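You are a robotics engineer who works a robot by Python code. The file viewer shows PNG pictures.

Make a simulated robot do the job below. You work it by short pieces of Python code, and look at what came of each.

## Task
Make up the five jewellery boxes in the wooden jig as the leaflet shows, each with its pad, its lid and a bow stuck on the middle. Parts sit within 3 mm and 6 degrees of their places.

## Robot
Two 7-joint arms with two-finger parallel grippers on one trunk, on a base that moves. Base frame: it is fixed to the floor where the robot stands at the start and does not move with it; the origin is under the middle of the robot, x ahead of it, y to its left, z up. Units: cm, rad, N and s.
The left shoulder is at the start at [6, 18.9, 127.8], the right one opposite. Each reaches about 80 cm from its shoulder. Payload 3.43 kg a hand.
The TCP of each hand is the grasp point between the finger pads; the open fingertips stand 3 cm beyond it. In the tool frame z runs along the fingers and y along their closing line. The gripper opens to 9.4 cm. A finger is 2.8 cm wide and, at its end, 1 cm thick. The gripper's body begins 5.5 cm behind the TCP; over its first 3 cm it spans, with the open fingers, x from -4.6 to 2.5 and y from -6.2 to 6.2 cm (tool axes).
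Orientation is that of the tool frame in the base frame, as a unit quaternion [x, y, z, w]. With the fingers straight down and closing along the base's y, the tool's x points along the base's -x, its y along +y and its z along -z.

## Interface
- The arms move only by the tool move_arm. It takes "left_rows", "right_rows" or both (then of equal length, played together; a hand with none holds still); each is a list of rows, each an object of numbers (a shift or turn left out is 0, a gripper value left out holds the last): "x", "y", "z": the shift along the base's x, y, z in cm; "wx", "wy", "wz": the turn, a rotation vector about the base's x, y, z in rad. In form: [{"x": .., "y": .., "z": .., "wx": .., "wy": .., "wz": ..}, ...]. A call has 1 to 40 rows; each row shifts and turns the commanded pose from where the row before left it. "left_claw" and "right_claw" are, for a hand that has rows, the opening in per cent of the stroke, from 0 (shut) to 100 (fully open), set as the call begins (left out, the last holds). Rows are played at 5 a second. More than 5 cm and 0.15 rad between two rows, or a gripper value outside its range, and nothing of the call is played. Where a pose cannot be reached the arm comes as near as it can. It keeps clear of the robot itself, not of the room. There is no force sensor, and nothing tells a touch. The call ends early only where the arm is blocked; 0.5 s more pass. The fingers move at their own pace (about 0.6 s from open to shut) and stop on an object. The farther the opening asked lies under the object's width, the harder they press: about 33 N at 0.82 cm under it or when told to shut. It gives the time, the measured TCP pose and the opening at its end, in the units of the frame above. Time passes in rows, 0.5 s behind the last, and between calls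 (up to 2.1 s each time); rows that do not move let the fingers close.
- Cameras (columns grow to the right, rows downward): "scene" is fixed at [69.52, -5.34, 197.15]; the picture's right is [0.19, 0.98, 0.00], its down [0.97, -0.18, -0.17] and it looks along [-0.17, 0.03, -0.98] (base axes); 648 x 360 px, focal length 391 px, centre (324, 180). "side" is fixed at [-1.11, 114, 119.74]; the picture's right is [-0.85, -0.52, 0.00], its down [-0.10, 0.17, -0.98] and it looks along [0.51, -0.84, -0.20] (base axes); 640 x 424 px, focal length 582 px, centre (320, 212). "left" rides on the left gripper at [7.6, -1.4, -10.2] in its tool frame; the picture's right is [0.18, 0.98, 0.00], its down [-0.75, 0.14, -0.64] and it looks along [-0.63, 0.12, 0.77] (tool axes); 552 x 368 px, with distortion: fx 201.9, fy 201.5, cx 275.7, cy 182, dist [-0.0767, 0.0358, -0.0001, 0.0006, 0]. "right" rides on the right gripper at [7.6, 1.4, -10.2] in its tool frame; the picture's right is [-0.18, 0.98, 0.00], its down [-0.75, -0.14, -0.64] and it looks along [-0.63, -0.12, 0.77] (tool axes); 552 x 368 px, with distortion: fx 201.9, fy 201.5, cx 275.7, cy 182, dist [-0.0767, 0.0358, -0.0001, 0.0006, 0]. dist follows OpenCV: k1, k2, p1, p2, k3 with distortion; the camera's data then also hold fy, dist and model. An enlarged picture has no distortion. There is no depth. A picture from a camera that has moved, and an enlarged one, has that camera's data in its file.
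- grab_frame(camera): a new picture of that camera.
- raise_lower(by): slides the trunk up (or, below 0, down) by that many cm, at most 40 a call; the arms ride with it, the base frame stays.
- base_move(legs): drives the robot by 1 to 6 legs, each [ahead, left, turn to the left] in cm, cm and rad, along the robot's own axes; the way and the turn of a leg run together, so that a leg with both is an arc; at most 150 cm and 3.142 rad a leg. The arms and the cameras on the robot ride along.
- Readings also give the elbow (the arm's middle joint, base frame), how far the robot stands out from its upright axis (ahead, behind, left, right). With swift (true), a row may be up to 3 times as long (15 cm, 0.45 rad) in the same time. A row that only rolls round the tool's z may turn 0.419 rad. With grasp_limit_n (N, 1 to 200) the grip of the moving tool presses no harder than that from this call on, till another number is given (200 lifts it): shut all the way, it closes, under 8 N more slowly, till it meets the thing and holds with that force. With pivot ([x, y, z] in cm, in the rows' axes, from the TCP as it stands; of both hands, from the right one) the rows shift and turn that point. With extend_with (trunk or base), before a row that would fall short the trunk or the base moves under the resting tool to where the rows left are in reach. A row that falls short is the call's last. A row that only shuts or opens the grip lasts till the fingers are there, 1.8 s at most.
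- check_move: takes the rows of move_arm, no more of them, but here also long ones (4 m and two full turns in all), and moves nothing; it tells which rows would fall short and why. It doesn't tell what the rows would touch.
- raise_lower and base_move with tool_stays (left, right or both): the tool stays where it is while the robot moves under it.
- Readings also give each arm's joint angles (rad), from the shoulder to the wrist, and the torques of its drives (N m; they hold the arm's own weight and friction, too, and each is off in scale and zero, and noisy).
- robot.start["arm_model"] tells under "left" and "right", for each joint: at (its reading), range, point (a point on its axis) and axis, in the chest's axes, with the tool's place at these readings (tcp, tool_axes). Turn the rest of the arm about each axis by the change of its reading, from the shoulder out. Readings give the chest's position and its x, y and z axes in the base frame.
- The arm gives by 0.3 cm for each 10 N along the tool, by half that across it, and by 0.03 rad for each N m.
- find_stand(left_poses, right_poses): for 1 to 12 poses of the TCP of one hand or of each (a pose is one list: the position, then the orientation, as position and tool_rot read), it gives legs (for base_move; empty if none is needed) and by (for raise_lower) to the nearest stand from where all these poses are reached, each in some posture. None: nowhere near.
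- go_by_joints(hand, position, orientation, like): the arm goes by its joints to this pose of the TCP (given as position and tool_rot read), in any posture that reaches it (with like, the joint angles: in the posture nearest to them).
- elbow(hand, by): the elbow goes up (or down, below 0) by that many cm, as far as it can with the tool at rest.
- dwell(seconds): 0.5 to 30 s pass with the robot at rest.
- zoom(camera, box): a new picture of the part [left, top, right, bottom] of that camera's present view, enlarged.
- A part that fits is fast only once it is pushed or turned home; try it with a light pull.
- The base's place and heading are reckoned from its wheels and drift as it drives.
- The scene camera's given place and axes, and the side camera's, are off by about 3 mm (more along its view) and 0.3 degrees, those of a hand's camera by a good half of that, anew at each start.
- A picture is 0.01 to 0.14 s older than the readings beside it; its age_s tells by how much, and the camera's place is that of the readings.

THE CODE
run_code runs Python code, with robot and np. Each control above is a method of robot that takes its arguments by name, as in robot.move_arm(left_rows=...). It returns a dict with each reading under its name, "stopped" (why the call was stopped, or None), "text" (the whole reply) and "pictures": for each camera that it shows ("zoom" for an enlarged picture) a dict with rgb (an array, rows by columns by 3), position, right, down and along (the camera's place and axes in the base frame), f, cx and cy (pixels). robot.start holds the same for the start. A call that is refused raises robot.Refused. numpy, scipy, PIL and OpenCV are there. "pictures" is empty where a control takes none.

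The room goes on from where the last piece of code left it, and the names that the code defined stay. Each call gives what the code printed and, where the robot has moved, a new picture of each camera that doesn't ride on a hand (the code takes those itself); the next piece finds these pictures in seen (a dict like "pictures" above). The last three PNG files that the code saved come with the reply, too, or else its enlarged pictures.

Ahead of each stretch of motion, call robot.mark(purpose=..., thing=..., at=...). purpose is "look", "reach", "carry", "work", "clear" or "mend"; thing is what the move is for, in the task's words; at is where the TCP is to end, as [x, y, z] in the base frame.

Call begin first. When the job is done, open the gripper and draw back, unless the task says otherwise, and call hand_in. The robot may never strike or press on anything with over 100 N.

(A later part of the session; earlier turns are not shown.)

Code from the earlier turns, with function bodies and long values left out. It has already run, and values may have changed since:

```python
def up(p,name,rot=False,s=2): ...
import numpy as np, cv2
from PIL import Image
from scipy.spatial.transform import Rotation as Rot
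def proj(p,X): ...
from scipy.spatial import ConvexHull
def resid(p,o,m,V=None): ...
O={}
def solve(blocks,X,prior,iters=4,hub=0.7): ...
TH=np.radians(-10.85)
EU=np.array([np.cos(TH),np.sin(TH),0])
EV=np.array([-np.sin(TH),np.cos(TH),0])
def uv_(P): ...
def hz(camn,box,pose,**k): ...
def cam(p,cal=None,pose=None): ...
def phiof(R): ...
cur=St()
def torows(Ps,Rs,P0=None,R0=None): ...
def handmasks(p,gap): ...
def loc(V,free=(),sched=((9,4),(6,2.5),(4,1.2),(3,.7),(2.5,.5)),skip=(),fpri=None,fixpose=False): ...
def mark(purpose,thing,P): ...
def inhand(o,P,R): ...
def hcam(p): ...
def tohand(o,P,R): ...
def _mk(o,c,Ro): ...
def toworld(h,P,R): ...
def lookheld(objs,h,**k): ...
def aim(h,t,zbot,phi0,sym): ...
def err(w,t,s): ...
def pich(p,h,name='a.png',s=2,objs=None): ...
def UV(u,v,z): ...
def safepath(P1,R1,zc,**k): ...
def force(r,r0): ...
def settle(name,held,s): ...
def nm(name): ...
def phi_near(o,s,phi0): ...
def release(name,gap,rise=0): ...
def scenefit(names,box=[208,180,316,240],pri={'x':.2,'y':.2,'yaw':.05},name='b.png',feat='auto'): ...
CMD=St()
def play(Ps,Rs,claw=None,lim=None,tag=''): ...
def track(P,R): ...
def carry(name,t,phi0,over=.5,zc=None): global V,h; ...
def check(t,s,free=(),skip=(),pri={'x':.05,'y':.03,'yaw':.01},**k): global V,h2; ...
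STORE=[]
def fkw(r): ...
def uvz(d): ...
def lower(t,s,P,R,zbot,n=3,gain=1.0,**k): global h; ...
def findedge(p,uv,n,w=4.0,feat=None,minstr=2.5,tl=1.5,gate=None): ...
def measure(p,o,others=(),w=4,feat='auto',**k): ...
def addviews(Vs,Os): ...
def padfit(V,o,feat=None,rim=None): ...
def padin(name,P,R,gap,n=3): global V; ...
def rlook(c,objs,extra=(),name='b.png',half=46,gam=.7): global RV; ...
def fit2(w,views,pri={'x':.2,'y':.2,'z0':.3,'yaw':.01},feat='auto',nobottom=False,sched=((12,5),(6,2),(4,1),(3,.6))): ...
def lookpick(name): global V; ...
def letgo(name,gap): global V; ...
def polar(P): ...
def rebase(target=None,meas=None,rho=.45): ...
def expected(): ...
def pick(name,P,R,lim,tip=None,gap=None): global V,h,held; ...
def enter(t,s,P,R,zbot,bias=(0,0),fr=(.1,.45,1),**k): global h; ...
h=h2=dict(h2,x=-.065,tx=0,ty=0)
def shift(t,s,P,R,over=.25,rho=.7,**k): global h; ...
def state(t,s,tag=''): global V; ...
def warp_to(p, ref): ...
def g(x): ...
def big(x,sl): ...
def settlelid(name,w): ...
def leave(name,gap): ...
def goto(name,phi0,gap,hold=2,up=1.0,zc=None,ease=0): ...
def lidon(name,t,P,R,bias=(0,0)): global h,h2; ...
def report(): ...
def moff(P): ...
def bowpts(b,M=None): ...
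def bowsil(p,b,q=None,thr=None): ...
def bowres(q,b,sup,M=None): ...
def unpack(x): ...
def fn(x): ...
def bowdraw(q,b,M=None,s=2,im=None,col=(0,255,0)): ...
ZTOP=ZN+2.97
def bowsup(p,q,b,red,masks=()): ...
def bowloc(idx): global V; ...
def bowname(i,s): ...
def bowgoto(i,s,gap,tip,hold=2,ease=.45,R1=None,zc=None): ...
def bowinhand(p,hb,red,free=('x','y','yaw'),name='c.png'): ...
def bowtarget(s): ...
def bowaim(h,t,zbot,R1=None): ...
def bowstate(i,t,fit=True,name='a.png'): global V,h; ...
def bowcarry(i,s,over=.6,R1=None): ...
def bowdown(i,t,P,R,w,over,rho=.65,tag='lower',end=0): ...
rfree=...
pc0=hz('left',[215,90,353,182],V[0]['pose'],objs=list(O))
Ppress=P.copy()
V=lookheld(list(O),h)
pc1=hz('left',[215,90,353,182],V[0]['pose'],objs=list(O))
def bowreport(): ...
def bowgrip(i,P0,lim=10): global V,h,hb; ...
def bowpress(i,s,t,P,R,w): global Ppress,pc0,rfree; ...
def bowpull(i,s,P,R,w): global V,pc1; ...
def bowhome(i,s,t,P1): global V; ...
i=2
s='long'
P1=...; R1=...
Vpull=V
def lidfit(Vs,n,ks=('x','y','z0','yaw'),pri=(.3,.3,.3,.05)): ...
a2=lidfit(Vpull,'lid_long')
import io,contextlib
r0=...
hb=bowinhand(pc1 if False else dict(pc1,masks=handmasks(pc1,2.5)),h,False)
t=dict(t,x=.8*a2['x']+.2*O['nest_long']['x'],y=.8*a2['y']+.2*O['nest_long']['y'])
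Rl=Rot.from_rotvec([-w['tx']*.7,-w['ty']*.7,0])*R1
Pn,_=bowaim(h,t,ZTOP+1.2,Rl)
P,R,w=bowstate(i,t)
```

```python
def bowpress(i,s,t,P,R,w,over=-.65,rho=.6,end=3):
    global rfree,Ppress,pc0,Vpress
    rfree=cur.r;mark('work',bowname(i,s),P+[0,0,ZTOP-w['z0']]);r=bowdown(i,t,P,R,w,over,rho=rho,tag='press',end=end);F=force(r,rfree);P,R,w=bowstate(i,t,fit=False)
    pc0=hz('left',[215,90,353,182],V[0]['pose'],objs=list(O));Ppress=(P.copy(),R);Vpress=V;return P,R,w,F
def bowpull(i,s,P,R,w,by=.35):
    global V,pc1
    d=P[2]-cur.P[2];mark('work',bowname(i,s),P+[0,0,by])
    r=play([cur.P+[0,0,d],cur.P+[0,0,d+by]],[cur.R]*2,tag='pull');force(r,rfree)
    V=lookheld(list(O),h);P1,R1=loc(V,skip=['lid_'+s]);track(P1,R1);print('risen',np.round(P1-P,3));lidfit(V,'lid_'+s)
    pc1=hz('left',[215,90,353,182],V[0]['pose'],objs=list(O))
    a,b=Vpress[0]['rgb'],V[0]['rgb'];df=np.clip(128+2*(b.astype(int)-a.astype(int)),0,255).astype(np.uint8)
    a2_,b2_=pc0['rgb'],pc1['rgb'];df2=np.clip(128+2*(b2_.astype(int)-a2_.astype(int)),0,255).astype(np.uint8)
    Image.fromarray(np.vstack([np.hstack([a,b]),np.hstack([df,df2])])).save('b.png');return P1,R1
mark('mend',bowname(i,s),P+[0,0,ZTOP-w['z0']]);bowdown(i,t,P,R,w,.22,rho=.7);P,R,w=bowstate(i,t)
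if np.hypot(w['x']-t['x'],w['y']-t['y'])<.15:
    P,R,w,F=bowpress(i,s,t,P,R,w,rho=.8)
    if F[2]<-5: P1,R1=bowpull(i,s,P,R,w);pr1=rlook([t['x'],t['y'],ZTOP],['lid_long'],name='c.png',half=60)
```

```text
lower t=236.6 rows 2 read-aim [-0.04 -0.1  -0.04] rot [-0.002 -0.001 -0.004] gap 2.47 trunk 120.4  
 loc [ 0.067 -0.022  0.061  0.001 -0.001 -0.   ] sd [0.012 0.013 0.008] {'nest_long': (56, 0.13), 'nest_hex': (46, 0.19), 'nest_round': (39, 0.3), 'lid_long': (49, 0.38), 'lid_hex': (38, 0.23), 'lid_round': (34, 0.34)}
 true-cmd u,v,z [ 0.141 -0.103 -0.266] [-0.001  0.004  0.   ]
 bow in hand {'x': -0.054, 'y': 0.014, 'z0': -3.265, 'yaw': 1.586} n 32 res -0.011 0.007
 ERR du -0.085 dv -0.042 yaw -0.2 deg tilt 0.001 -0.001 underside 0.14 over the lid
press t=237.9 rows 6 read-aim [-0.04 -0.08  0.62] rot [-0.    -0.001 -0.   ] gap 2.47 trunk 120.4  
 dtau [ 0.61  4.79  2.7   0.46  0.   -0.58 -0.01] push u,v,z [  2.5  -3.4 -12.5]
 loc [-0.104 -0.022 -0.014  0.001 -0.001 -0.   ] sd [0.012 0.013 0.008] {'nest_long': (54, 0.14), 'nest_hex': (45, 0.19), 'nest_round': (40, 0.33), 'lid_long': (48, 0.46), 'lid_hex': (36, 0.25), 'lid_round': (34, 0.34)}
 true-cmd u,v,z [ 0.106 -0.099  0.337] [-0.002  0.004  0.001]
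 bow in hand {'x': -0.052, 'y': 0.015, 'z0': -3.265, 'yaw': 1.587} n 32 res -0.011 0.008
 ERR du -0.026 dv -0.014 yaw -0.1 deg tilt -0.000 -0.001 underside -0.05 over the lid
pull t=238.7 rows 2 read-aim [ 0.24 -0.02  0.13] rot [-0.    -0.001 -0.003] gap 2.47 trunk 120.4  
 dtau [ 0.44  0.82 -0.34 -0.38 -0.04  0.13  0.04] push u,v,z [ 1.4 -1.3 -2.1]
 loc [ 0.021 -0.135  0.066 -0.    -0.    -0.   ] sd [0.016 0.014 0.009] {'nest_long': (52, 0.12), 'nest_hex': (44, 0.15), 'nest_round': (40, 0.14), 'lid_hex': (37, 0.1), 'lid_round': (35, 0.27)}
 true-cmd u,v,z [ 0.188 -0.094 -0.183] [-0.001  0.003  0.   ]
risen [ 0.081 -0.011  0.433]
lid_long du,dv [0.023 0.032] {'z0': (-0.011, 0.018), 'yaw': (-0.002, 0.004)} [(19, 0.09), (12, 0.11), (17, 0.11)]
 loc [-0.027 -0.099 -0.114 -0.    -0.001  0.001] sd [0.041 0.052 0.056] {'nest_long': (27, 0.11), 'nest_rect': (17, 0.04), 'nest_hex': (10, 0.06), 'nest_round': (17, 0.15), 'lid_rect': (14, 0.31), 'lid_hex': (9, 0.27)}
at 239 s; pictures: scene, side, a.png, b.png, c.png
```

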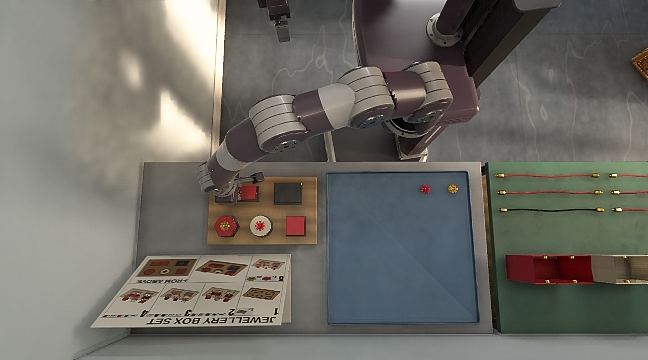

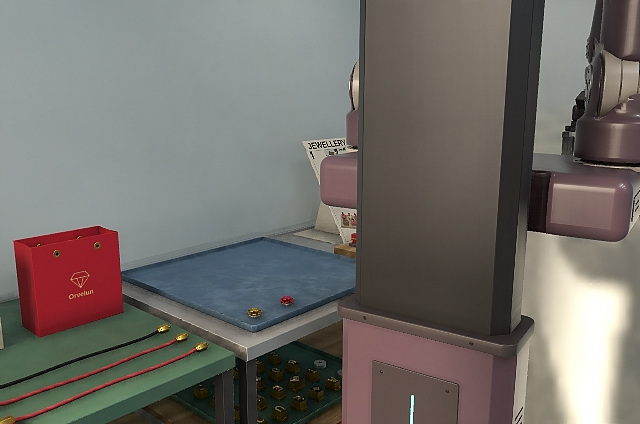

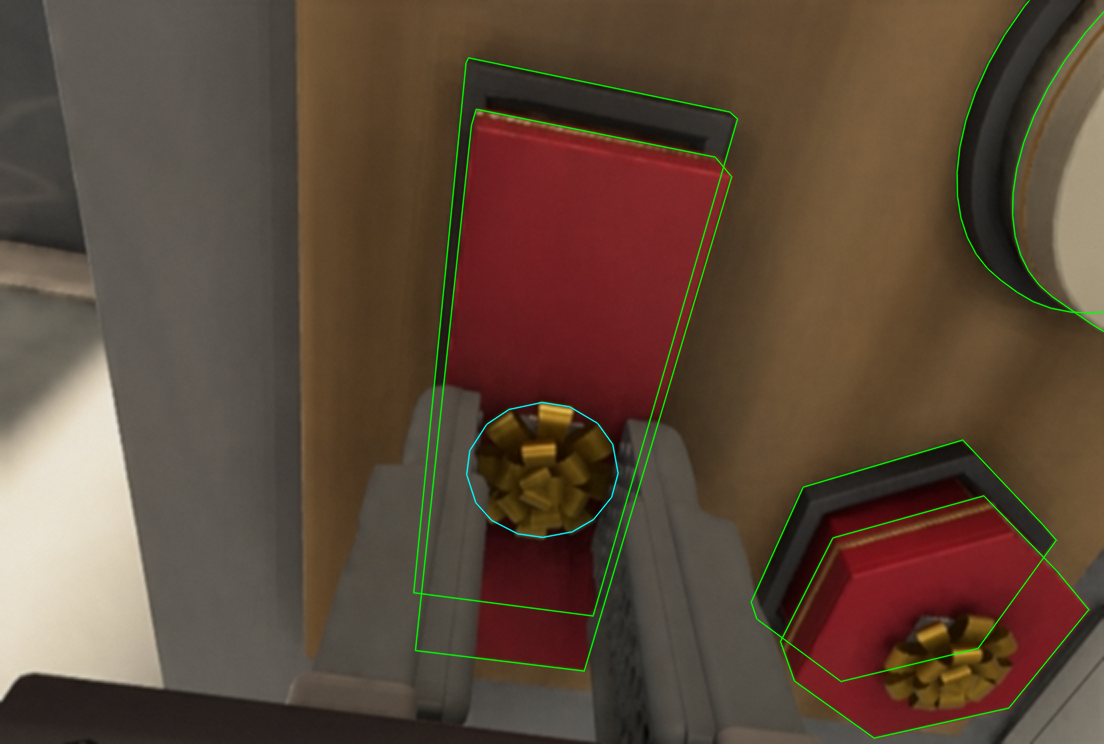

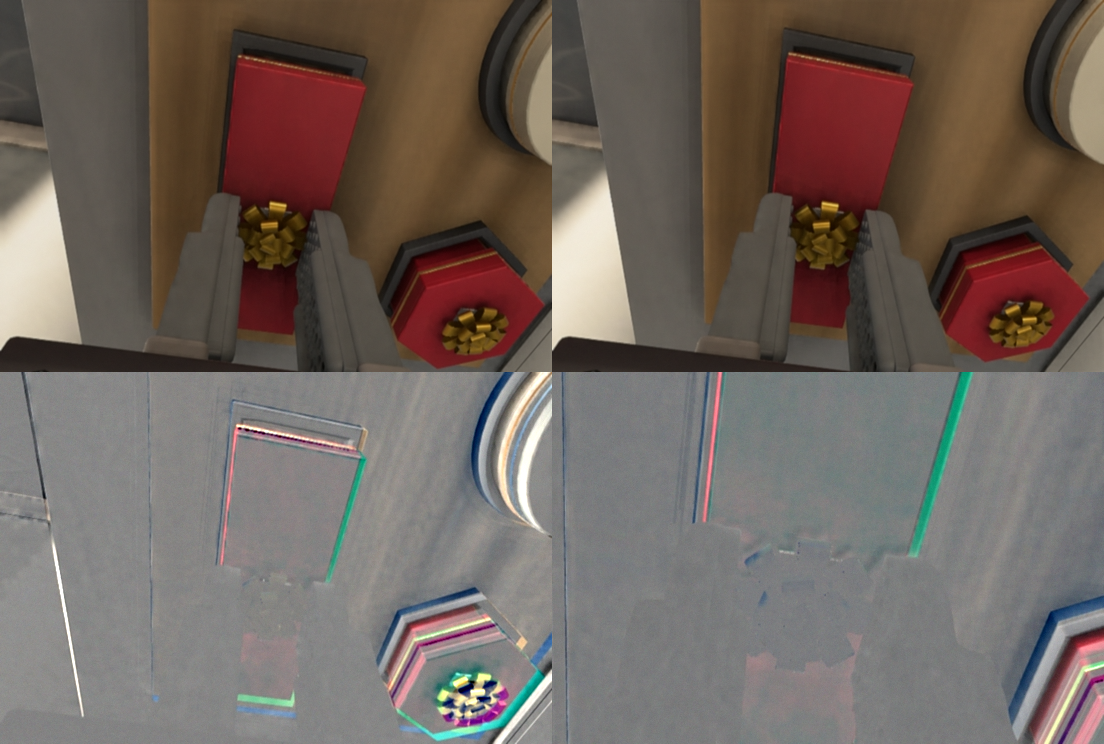

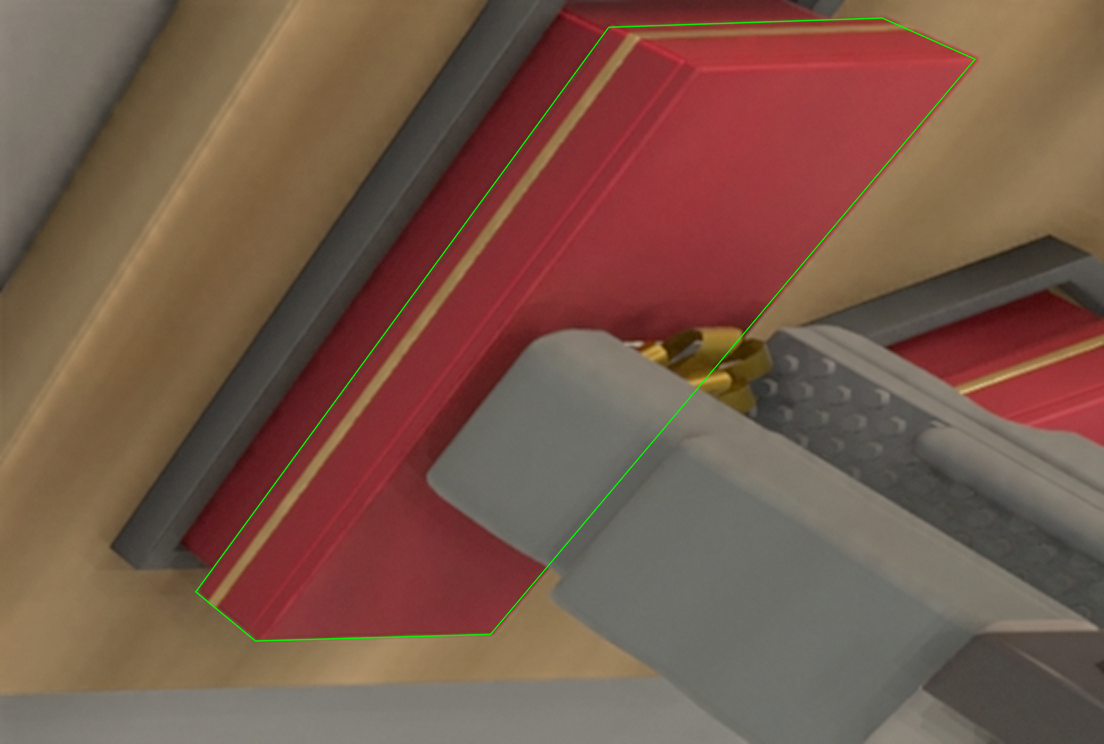

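```python
for Vv,Oo,n in STORE:
    o=Oo[n];print(n,'tray yaw vs table %.1f'%np.degrees(o['yaw']-TH),{k:round(float(o[k]),2) for k in ('a','b','h') if k in o})
for n in O: print(n,'yaw %.1f'%np.degrees(O[n]['yaw']-TH),{k:round(float(O[n][k]),2) for k in ('a','b','h','z0') if k in O[n]})
for k,(tag,pth,r) in enumerate(CMD.all):
    if tag.startswith('carry'): print(tag,'phi %.1f -> %.1f'%(phiof(pth[0][1]),phiof(pth[-1][1])))
p=hz('left',[250,110,319,156],V[0]['pose'],objs=[]);p['rgb']=(255*(p['rgb']/255.)**.6).astype(np.uint8);up(p,'a.png')
p=rlook([t['x'],t['y'],ZTOP+.3],['lid_long'],name='c.png',half=30)
```

```text
box_sq tray yaw vs table -1.7 {'a': 4.6, 'b': 4.6, 'h': 2.73}
box_round tray yaw vs table 10.8 {'a': 5.21, 'h': 2.73}
pad_long tray yaw vs table -73.6 {'a': 2.79, 'b': 9.4, 'h': 2.05}
pad_long tray yaw vs table -73.9 {'a': 2.8, 'b': 9.39, 'h': 2.05}
pad_rect tray yaw vs table -20.0 {'a': 4.68, 'b': 6.58, 'h': 2.04}
pad_hex tray yaw vs table 5.6 {'a': 4.4, 'h': 2.04}
pad_round tray yaw vs table 10.8 {'a': 4.59, 'h': 2.04}
pad_sq tray yaw vs table -68.9 {'a': 3.99, 'b': 3.99, 'h': 2.05}
lid_long tray yaw vs table -27.0 {'a': 3.93, 'b': 10.53, 'h': 1.39}
lid_rect tray yaw vs table -77.1 {'a': 5.82, 'b': 7.73, 'h': 1.38}
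lid_hex tray yaw vs table 18.6 {'a': 5.53, 'h': 1.39}
lid_round tray yaw vs table 10.8 {'a': 5.74, 'h': 1.38}
lid_sq tray yaw vs table 86.5 {'a': 5.13, 'b': 5.13, 'h': 1.39}
nest_long yaw -0.1 {'a': 4.6, 'b': 11.2, 'h': 0.69, 'z0': 82.08}
nest_rect yaw -0.1 {'a': 6.49, 'b': 8.4, 'h': 0.69, 'z0': 82.08}
nest_sq yaw -0.1 {'a': 5.8, 'b': 5.8, 'h': 0.69, 'z0': 82.08}
nest_hex yaw -0.1 {'a': 6.2, 'h': 0.69, 'z0': 82.08}
nest_round yaw 10.8 {'a': 6.4, 'h': 0.69, 'z0': 82.08}
lid_long yaw -0.1 {'a': 3.93, 'b': 10.53, 'h': 1.39, 'z0': 83.65}
lid_rect yaw 179.8 {'a': 5.82, 'b': 7.73, 'h': 1.38, 'z0': 83.65}
lid_hex yaw -0.2 {'a': 5.53, 'h': 1.39, 'z0': 83.65}
lid_round yaw 10.8 {'a': 5.74, 'h': 1.38, 'z0': 83.65}
lid_sq yaw 89.9 {'a': 5.13, 'b': 5.13, 'h': 1.39, 'z0': 83.65}
carry box_rect phi -107.0 -> -90.1
carry box_hex phi -113.0 -> -90.1
carry box_sq phi -92.0 -> -90.0
carry box_round phi -90.0 -> -90.2
carry pad_long phi 16.2 -> -90.5
carry pad_rect phi -110.3 -> -90.3
carry pad_hex phi -24.5 -> -30.3
carry pad_round phi 14.8 -> -0.2
carry pad_sq phi 20.9 -> -0.4
carry lid_long phi -117.2 -> -90.2
carry lid_rect phi 12.7 -> -90.3
carry lid_hex phi -71.6 -> -90.6
carry lid_round phi -90.2 -> -90.2
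carry lid_sq phi -93.7 -> -90.3
carry bow0 phi -90.2 -> -90.0
carry bow1 phi -90.2 -> -90.2
carry bow2 phi -90.2 -> -90.7
 loc [-0.028 -0.099 -0.119 -0.    -0.001  0.001] sd [0.041 0.052 0.056] {'nest_long': (27, 0.09), 'nest_rect': (17, 0.04), 'nest_hex': (10, 0.1), 'nest_round': (17, 0.18), 'lid_rect': (14, 0.29), 'lid_hex': (9, 0.28)}
at 239 s; pictures: a.png, c.png
```

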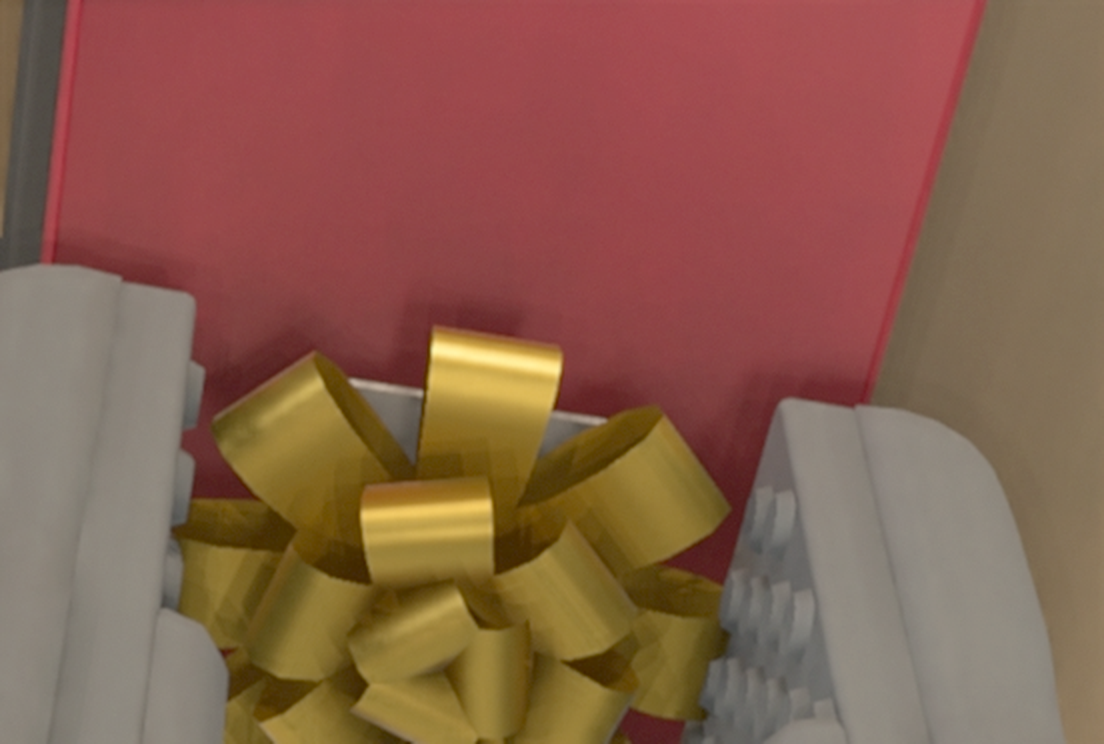

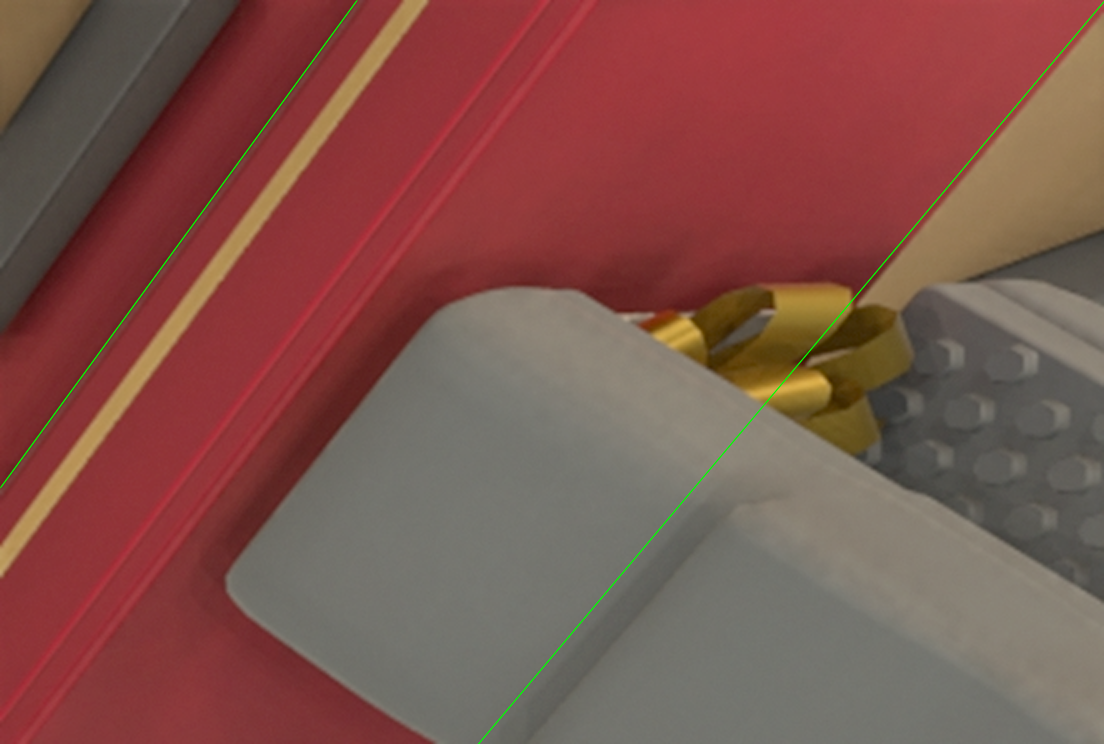

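```python
w=toworld(h,P1,R1);rebase(meas=P1,rho=.5);cur.P[2]=P1[2];cur.R=R1
Pn,_=bowaim(h,t,ZTOP+.45,R1);Ph=Pn+[0,0,2.8];mark('mend',bowname(i,s),Pn)
play([cur.P+[0,0,.9],Ph-[0,0,.5],Ph,Ph-[0,0,.6],Pn+[0,0,.7],Pn],[R1]*6,lim=30,tag='lift clear');P,R,w=bowstate(i,t)
```

```text
lift clear t=240.4 rows 6 read-aim [ 0.23 -0.02 -0.  ] rot [ 0.  0. -0.] gap 2.44 trunk 120.4  
 loc [ 0.019 -0.131  0.049  0.    -0.    -0.001] sd [0.013 0.014 0.008] {'nest_long': (52, 0.17), 'nest_hex': (44, 0.18), 'nest_round': (40, 0.27), 'lid_long': (46, 0.36), 'lid_hex': (36, 0.13), 'lid_round': (34, 0.38)}
 true-cmd u,v,z [ 0.185 -0.07  -0.21 ] [-0.     0.004  0.001]
 bow in hand {'x': -0.052, 'y': 0.016, 'z0': -3.265, 'yaw': 1.587} n 32 res -0.010 0.007
 ERR du 0.042 dv -0.011 yaw -0.1 deg tilt 0.001 -0.001 underside 0.42 over the lid
at 240 s; pictures: scene, side, c.png, a.png
```

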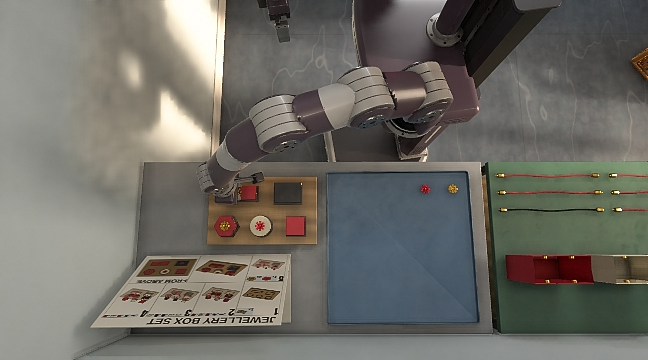

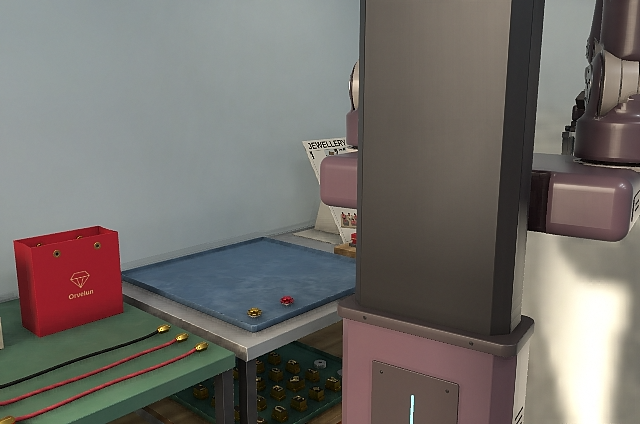

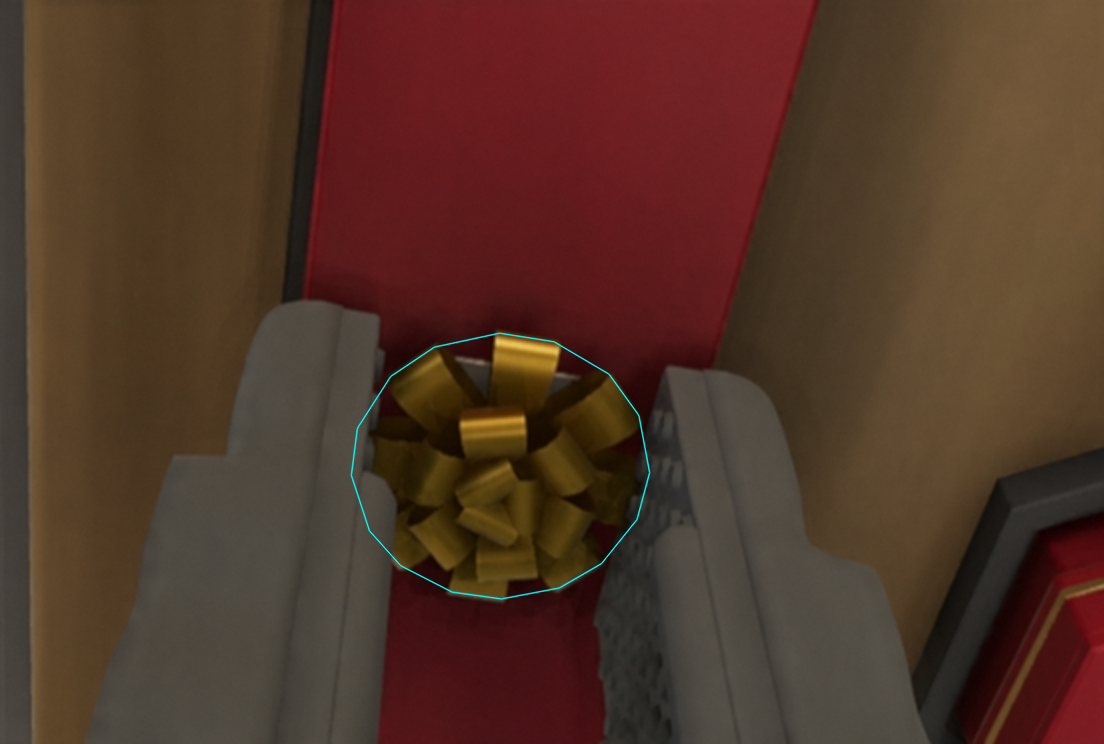

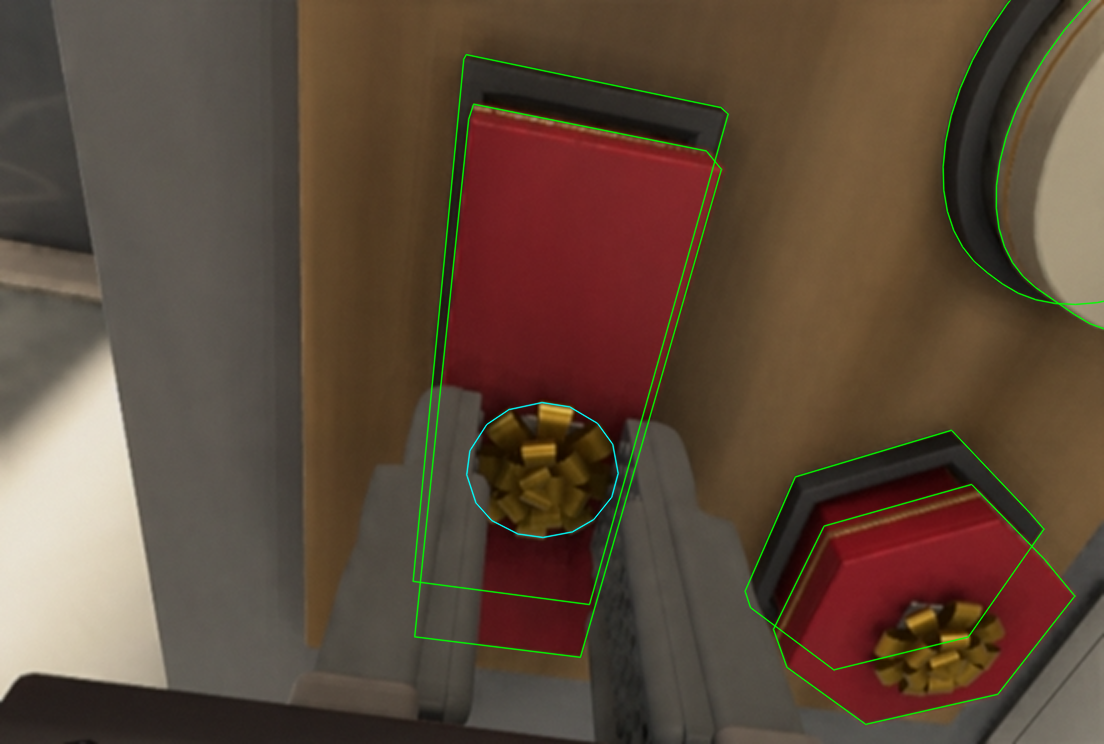

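```python
P,R,w,F=bowpress(i,s,t,P,R,w,over=-1.15,rho=.6,end=4)
pr0=rlook([t['x'],t['y'],ZTOP+.3],['lid_long'],name='b.png',half=30)
print(lidfit(V,'lid_long'))
```

```text
press t=241.8 rows 7 read-aim [ 0.02 -0.06  0.94] rot [-0.003 -0.004  0.001] gap 2.44 trunk 120.3  
 dtau [-1.02 10.4   5.81  2.61  0.43 -0.83 -0.05] push u,v,z [ -0.4  -5.4 -24.2]
 loc [-0.065  0.004  0.041  0.    -0.001  0.001] sd [0.012 0.013 0.008] {'nest_long': (54, 0.2), 'nest_hex': (45, 0.16), 'nest_round': (41, 0.31), 'lid_long': (48, 0.4), 'lid_hex': (38, 0.19), 'lid_round': (34, 0.45)}
 true-cmd u,v,z [ 0.135 -0.055  0.893] [-0.003  0.001  0.001]
 bow in hand {'x': -0.048, 'y': 0.017, 'z0': -3.265, 'yaw': 1.586} n 32 res -0.009 0.008
 ERR du -0.005 dv -0.008 yaw -0.0 deg tilt -0.001 -0.004 underside -0.05 over the lid
 loc [-0.172 -0.127 -0.012 -0.    -0.002  0.001] sd [0.042 0.052 0.057] {'nest_long': (27, 0.12), 'nest_rect': (18, 0.04), 'nest_hex': (10, 0.11), 'nest_round': (17, 0.13), 'lid_rect': (15, 0.35), 'lid_hex': (9, 0.29)}
lid_long du,dv [0.015 0.03 ] {'z0': (0.009, 0.018), 'yaw': (-0.0, 0.004)} [(19, 0.08), (12, 0.08), (17, 0.1)]
{'shape': 'rect', 'x': np.float64(49.098061092791575), 'y': np.float64(-26.91380140845224), 'yaw': np.float64(-0.19076382946315487), 'a': np.float64(3.93163225206447), 'b': np.float64(10.525206867388262), 'z0': np.float64(83.66370306903983), 'h': np.float64(1.3865023431648842), 'ch': 0, 'col': 'red', 'bg': 'wood', 'tx': 0, 'ty': 0, 'nobottom': True}
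at 242 s; pictures: scene, side, c.png, a.png, b.png
```

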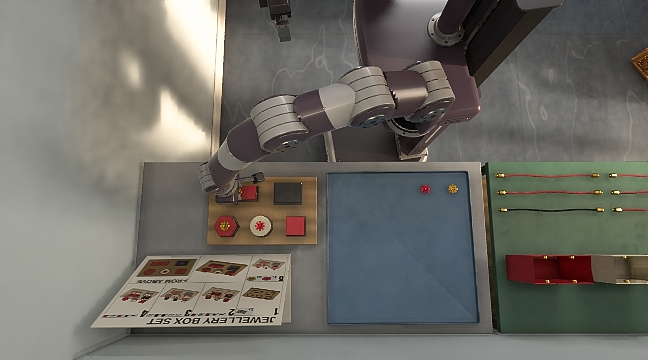

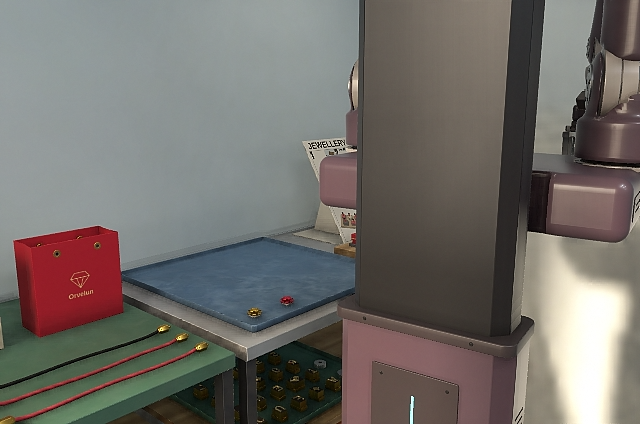

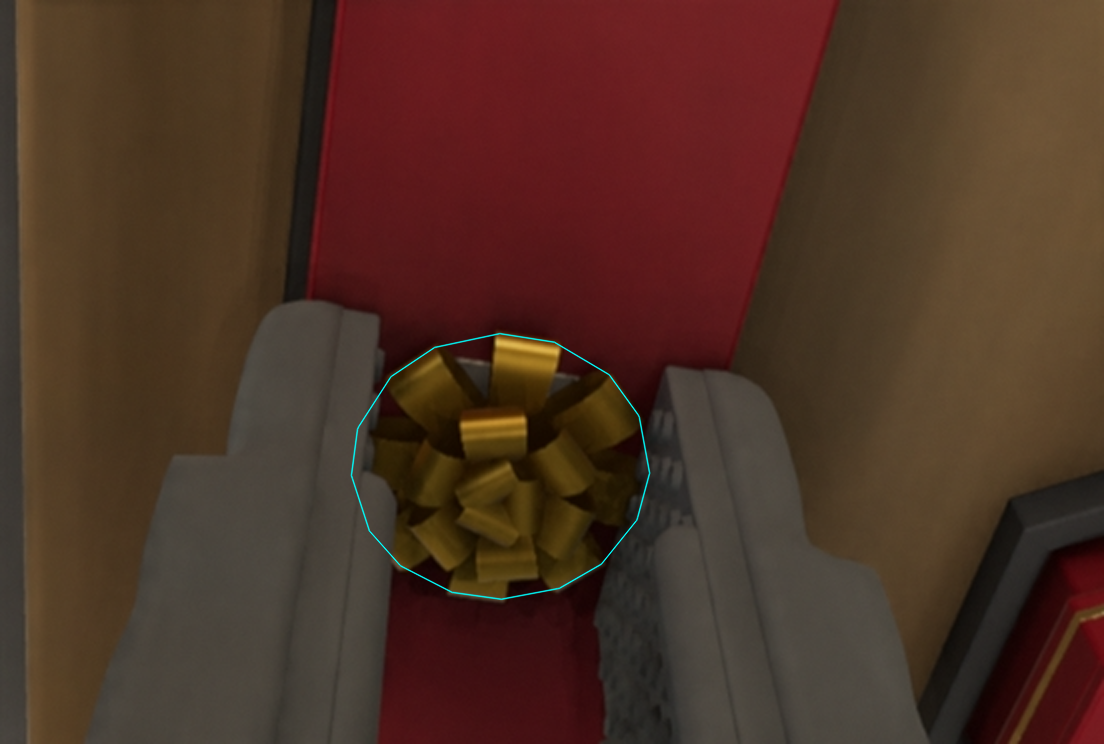

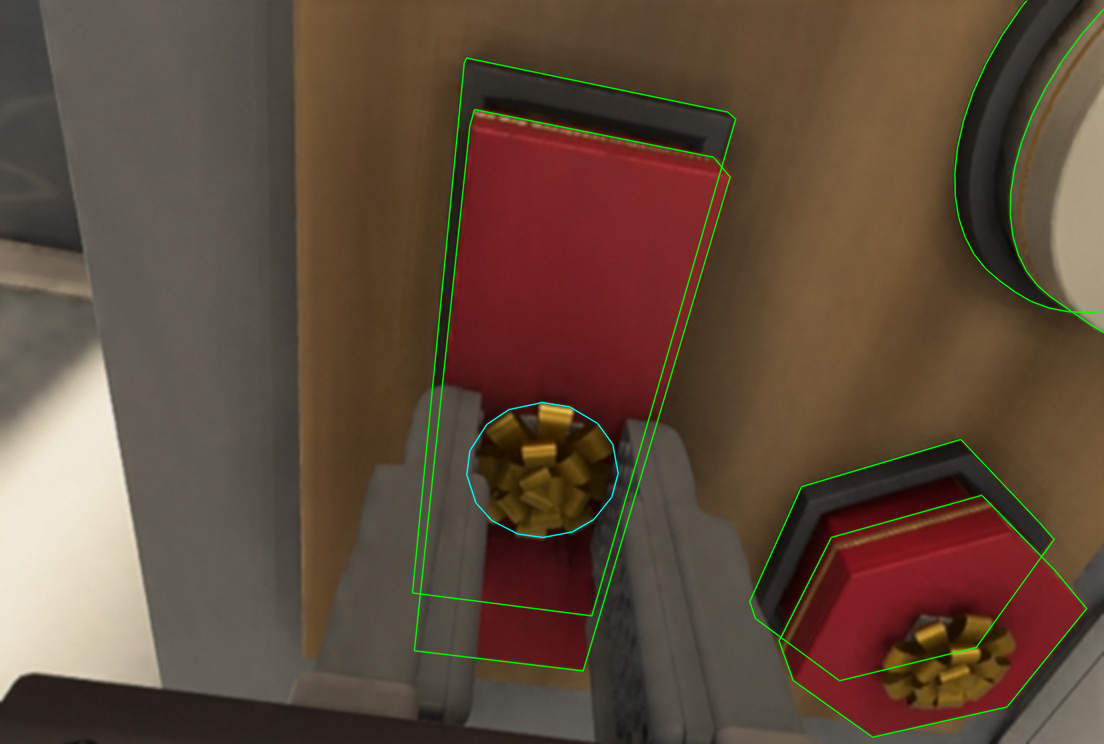

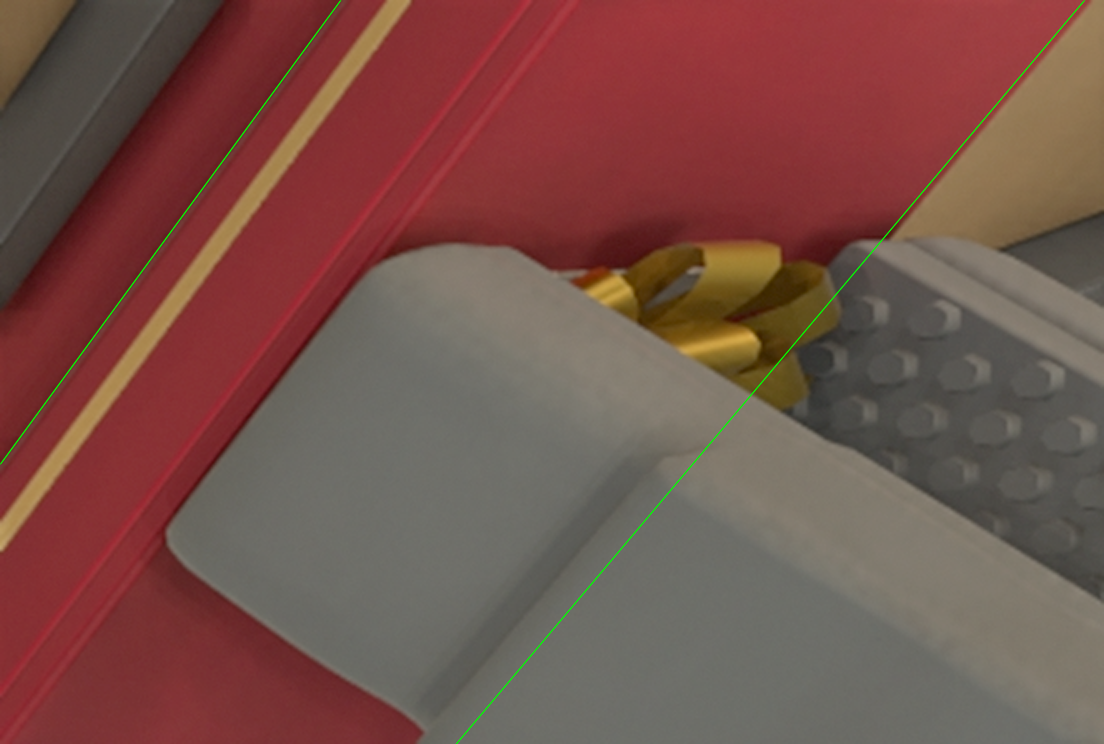

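```python
def bowpull(i,s,P,R,w,by=.3):
    global V,pc1
    d=P[2]-cur.P[2];mark('work',bowname(i,s),P+[0,0,by])
    Ps=([cur.P+[0,0,d*.55]] if d>.7 else [])+[cur.P+[0,0,d],cur.P+[0,0,d+by]]
    r=play(Ps,[cur.R]*len(Ps),tag='pull');force(r,rfree)
    V=lookheld(list(O),h);P1,R1=loc(V,skip=['lid_'+s]);track(P1,R1);print('risen',np.round(P1-P,3));lidfit(V,'lid_'+s)
    pc1=hz('left',[215,90,353,182],V[0]['pose'],objs=list(O))
    a,b=Vpress[0]['rgb'],V[0]['rgb'];df=np.clip(128+2*(b.astype(int)-a.astype(int)),0,255).astype(np.uint8)
    a2_,b2_=pc0['rgb'],pc1['rgb'];df2=np.clip(128+2*(b2_.astype(int)-a2_.astype(int)),0,255).astype(np.uint8)
    Image.fromarray(np.vstack([np.hstack([a,b]),np.hstack([df,df2])])).save('b.png');return P1,R1
P1,R1=bowpull(i,s,P,R,w);pr1=rlook([t['x'],t['y'],ZTOP],['lid_long'],name='c.png',half=60)
```

```text
pull t=242.8 rows 3 read-aim [ 0.04 -0.05  0.02] rot [ 0.002 -0.001 -0.003] gap 2.44 trunk 120.4  
 dtau [ 0.25  1.06 -0.29 -0.27 -0.02  0.1  -0.01] push u,v,z [ 1.1 -1.5 -2.6]
 loc [ 0.033 -0.055  0.2   -0.001 -0.    -0.001] sd [0.016 0.014 0.009] {'nest_long': (52, 0.1), 'nest_hex': (44, 0.16), 'nest_round': (40, 0.15), 'lid_hex': (38, 0.1), 'lid_round': (36, 0.29)}
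 true-cmd u,v,z [ 0.189 -0.062 -0.184] [0.001 0.005 0.   ]
risen [ 0.051 -0.016  0.327]
lid_long du,dv [0.028 0.031] {'z0': (-0.001, 0.017), 'yaw': (-0.001, 0.004)} [(19, 0.09), (12, 0.06), (17, 0.09)]
 loc [-0.143 -0.128 -0.056 -0.001 -0.    -0.   ] sd [0.041 0.052 0.055] {'nest_long': (27, 0.14), 'nest_rect': (17, 0.12), 'nest_hex': (12, 0.15), 'nest_round': (17, 0.18), 'lid_rect': (13, 0.24), 'lid_hex': (9, 0.15)}
at 243 s; pictures: scene, side, b.png, c.png
```

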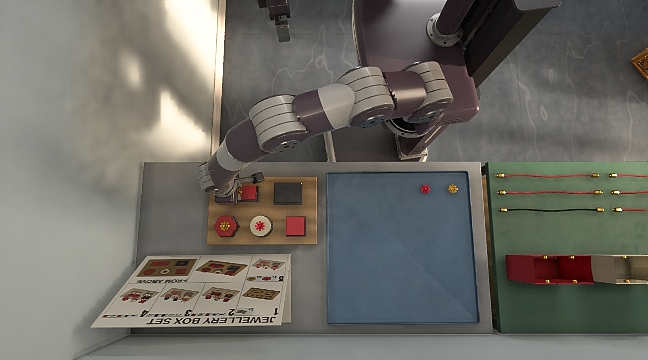

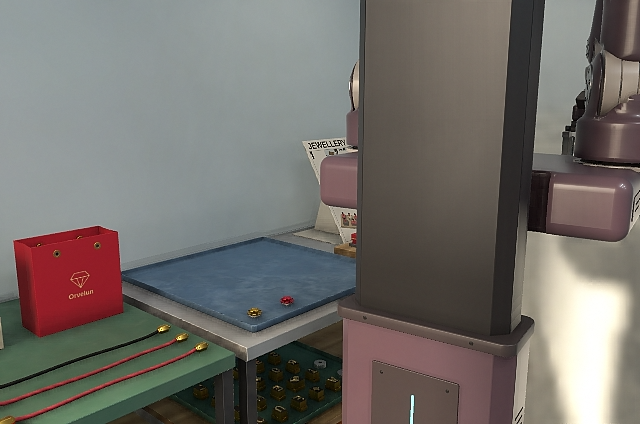

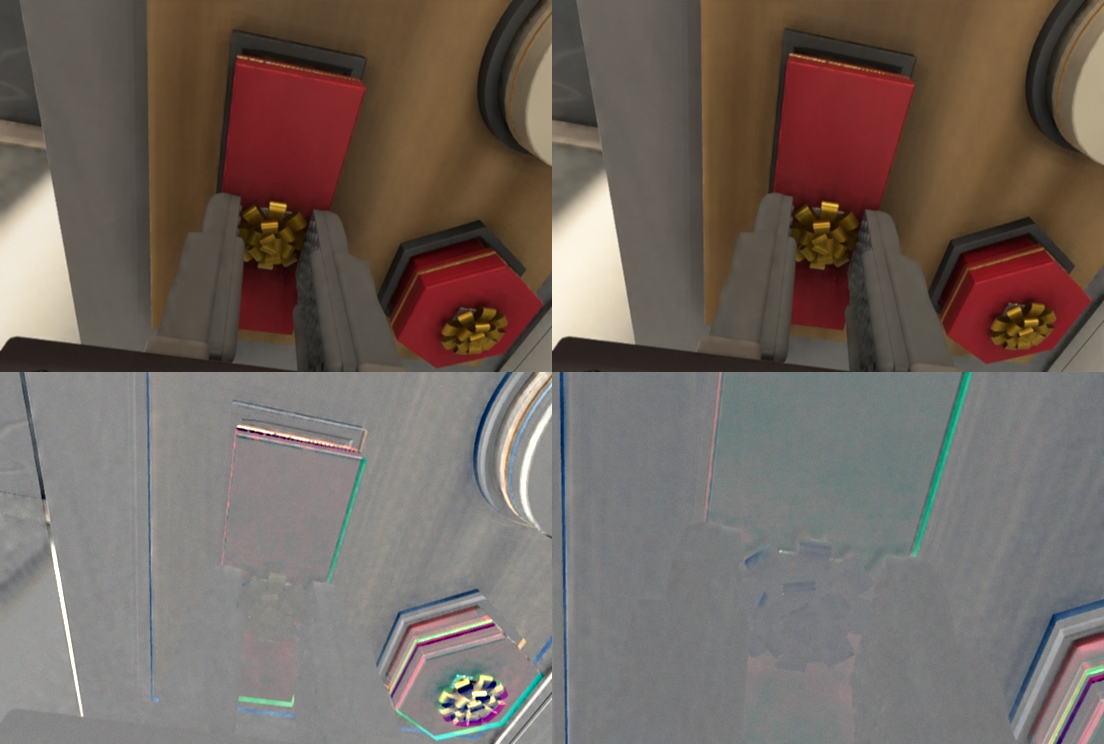

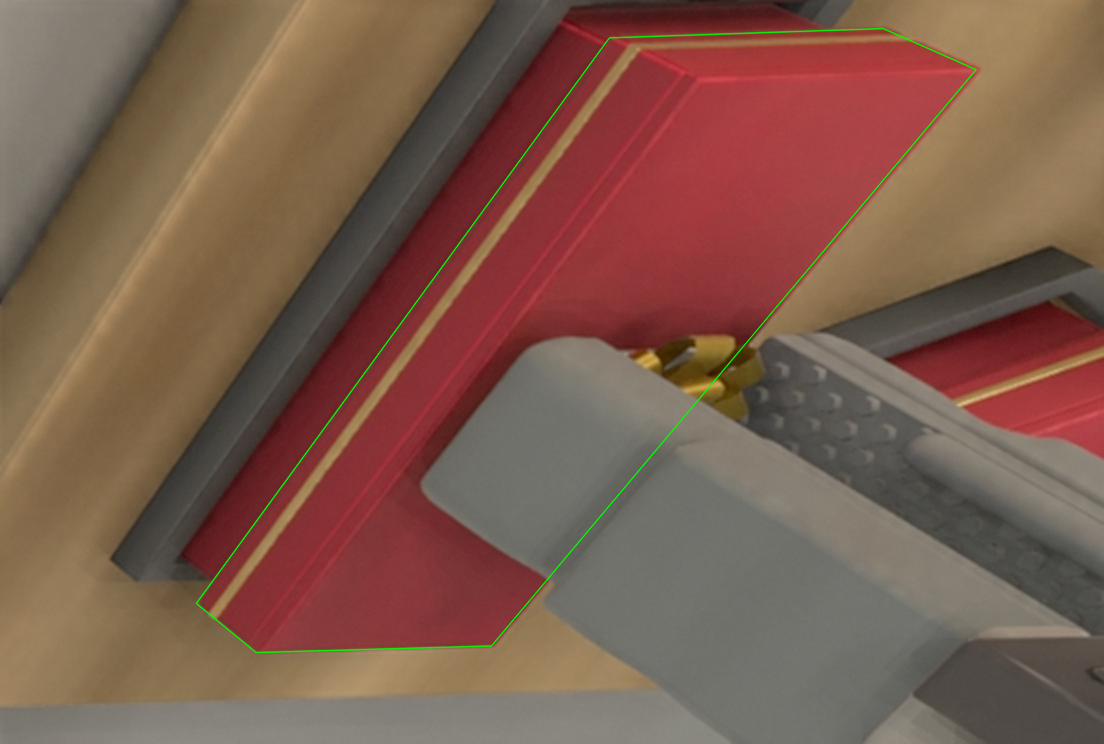

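```python
h['z0']=-3.23;s='sq'
def bowcarry(i,s,over=.5,R1=None,lim=None,rise=2.8):
    t=bowtarget(s);rebase(t);P1,R1=bowaim(h,t,ZTOP+over,R1);mark('carry',bowname(i,s),P1-[0,0,over])
    Ps,Rs=safepath(P1,R1,ZTOP+1.35+1.5-h['z0'],rad=2.0,rise=rise)
    c=robot.check_move(left_rows=torows(Ps,Rs))['text']
    if 'every row' not in c: print(c);raise RuntimeError('reach')
    play(Ps,Rs,lim=lim,tag='carry bow%d'%i);return (t,)+bowstate(i,t)
t,P,R,w=bowcarry(i,s,lim=16,rise=1.0)
```

```text
leaflet gap 5.3
carry bow2 t=244.8 rows 8 read-aim [ 0.17  0.05 -0.09] rot [-0.003  0.    -0.003] gap 2.43 trunk 120.4  
 loc [ 0.063  0.053  0.073  0.001  0.    -0.001] sd [0.013 0.016 0.01 ] {'nest_rect': (53, 0.2), 'nest_sq': (47, 0.11), 'nest_round': (24, 0.08), 'lid_rect': (44, 0.31), 'lid_sq': (31, 0.17)}
 true-cmd u,v,z [ 0.161  0.203 -0.185] [-0.002  0.005 -0.001]
 bow in hand {'x': -0.065, 'y': 0.014, 'z0': -3.23, 'yaw': 1.583} n 32 res -0.005 0.008
 ERR du 0.038 dv 0.220 yaw -0.3 deg tilt -0.001 0.004 underside 0.42 over the lid
at 245 s; pictures: scene, side, c.png, a.png
```

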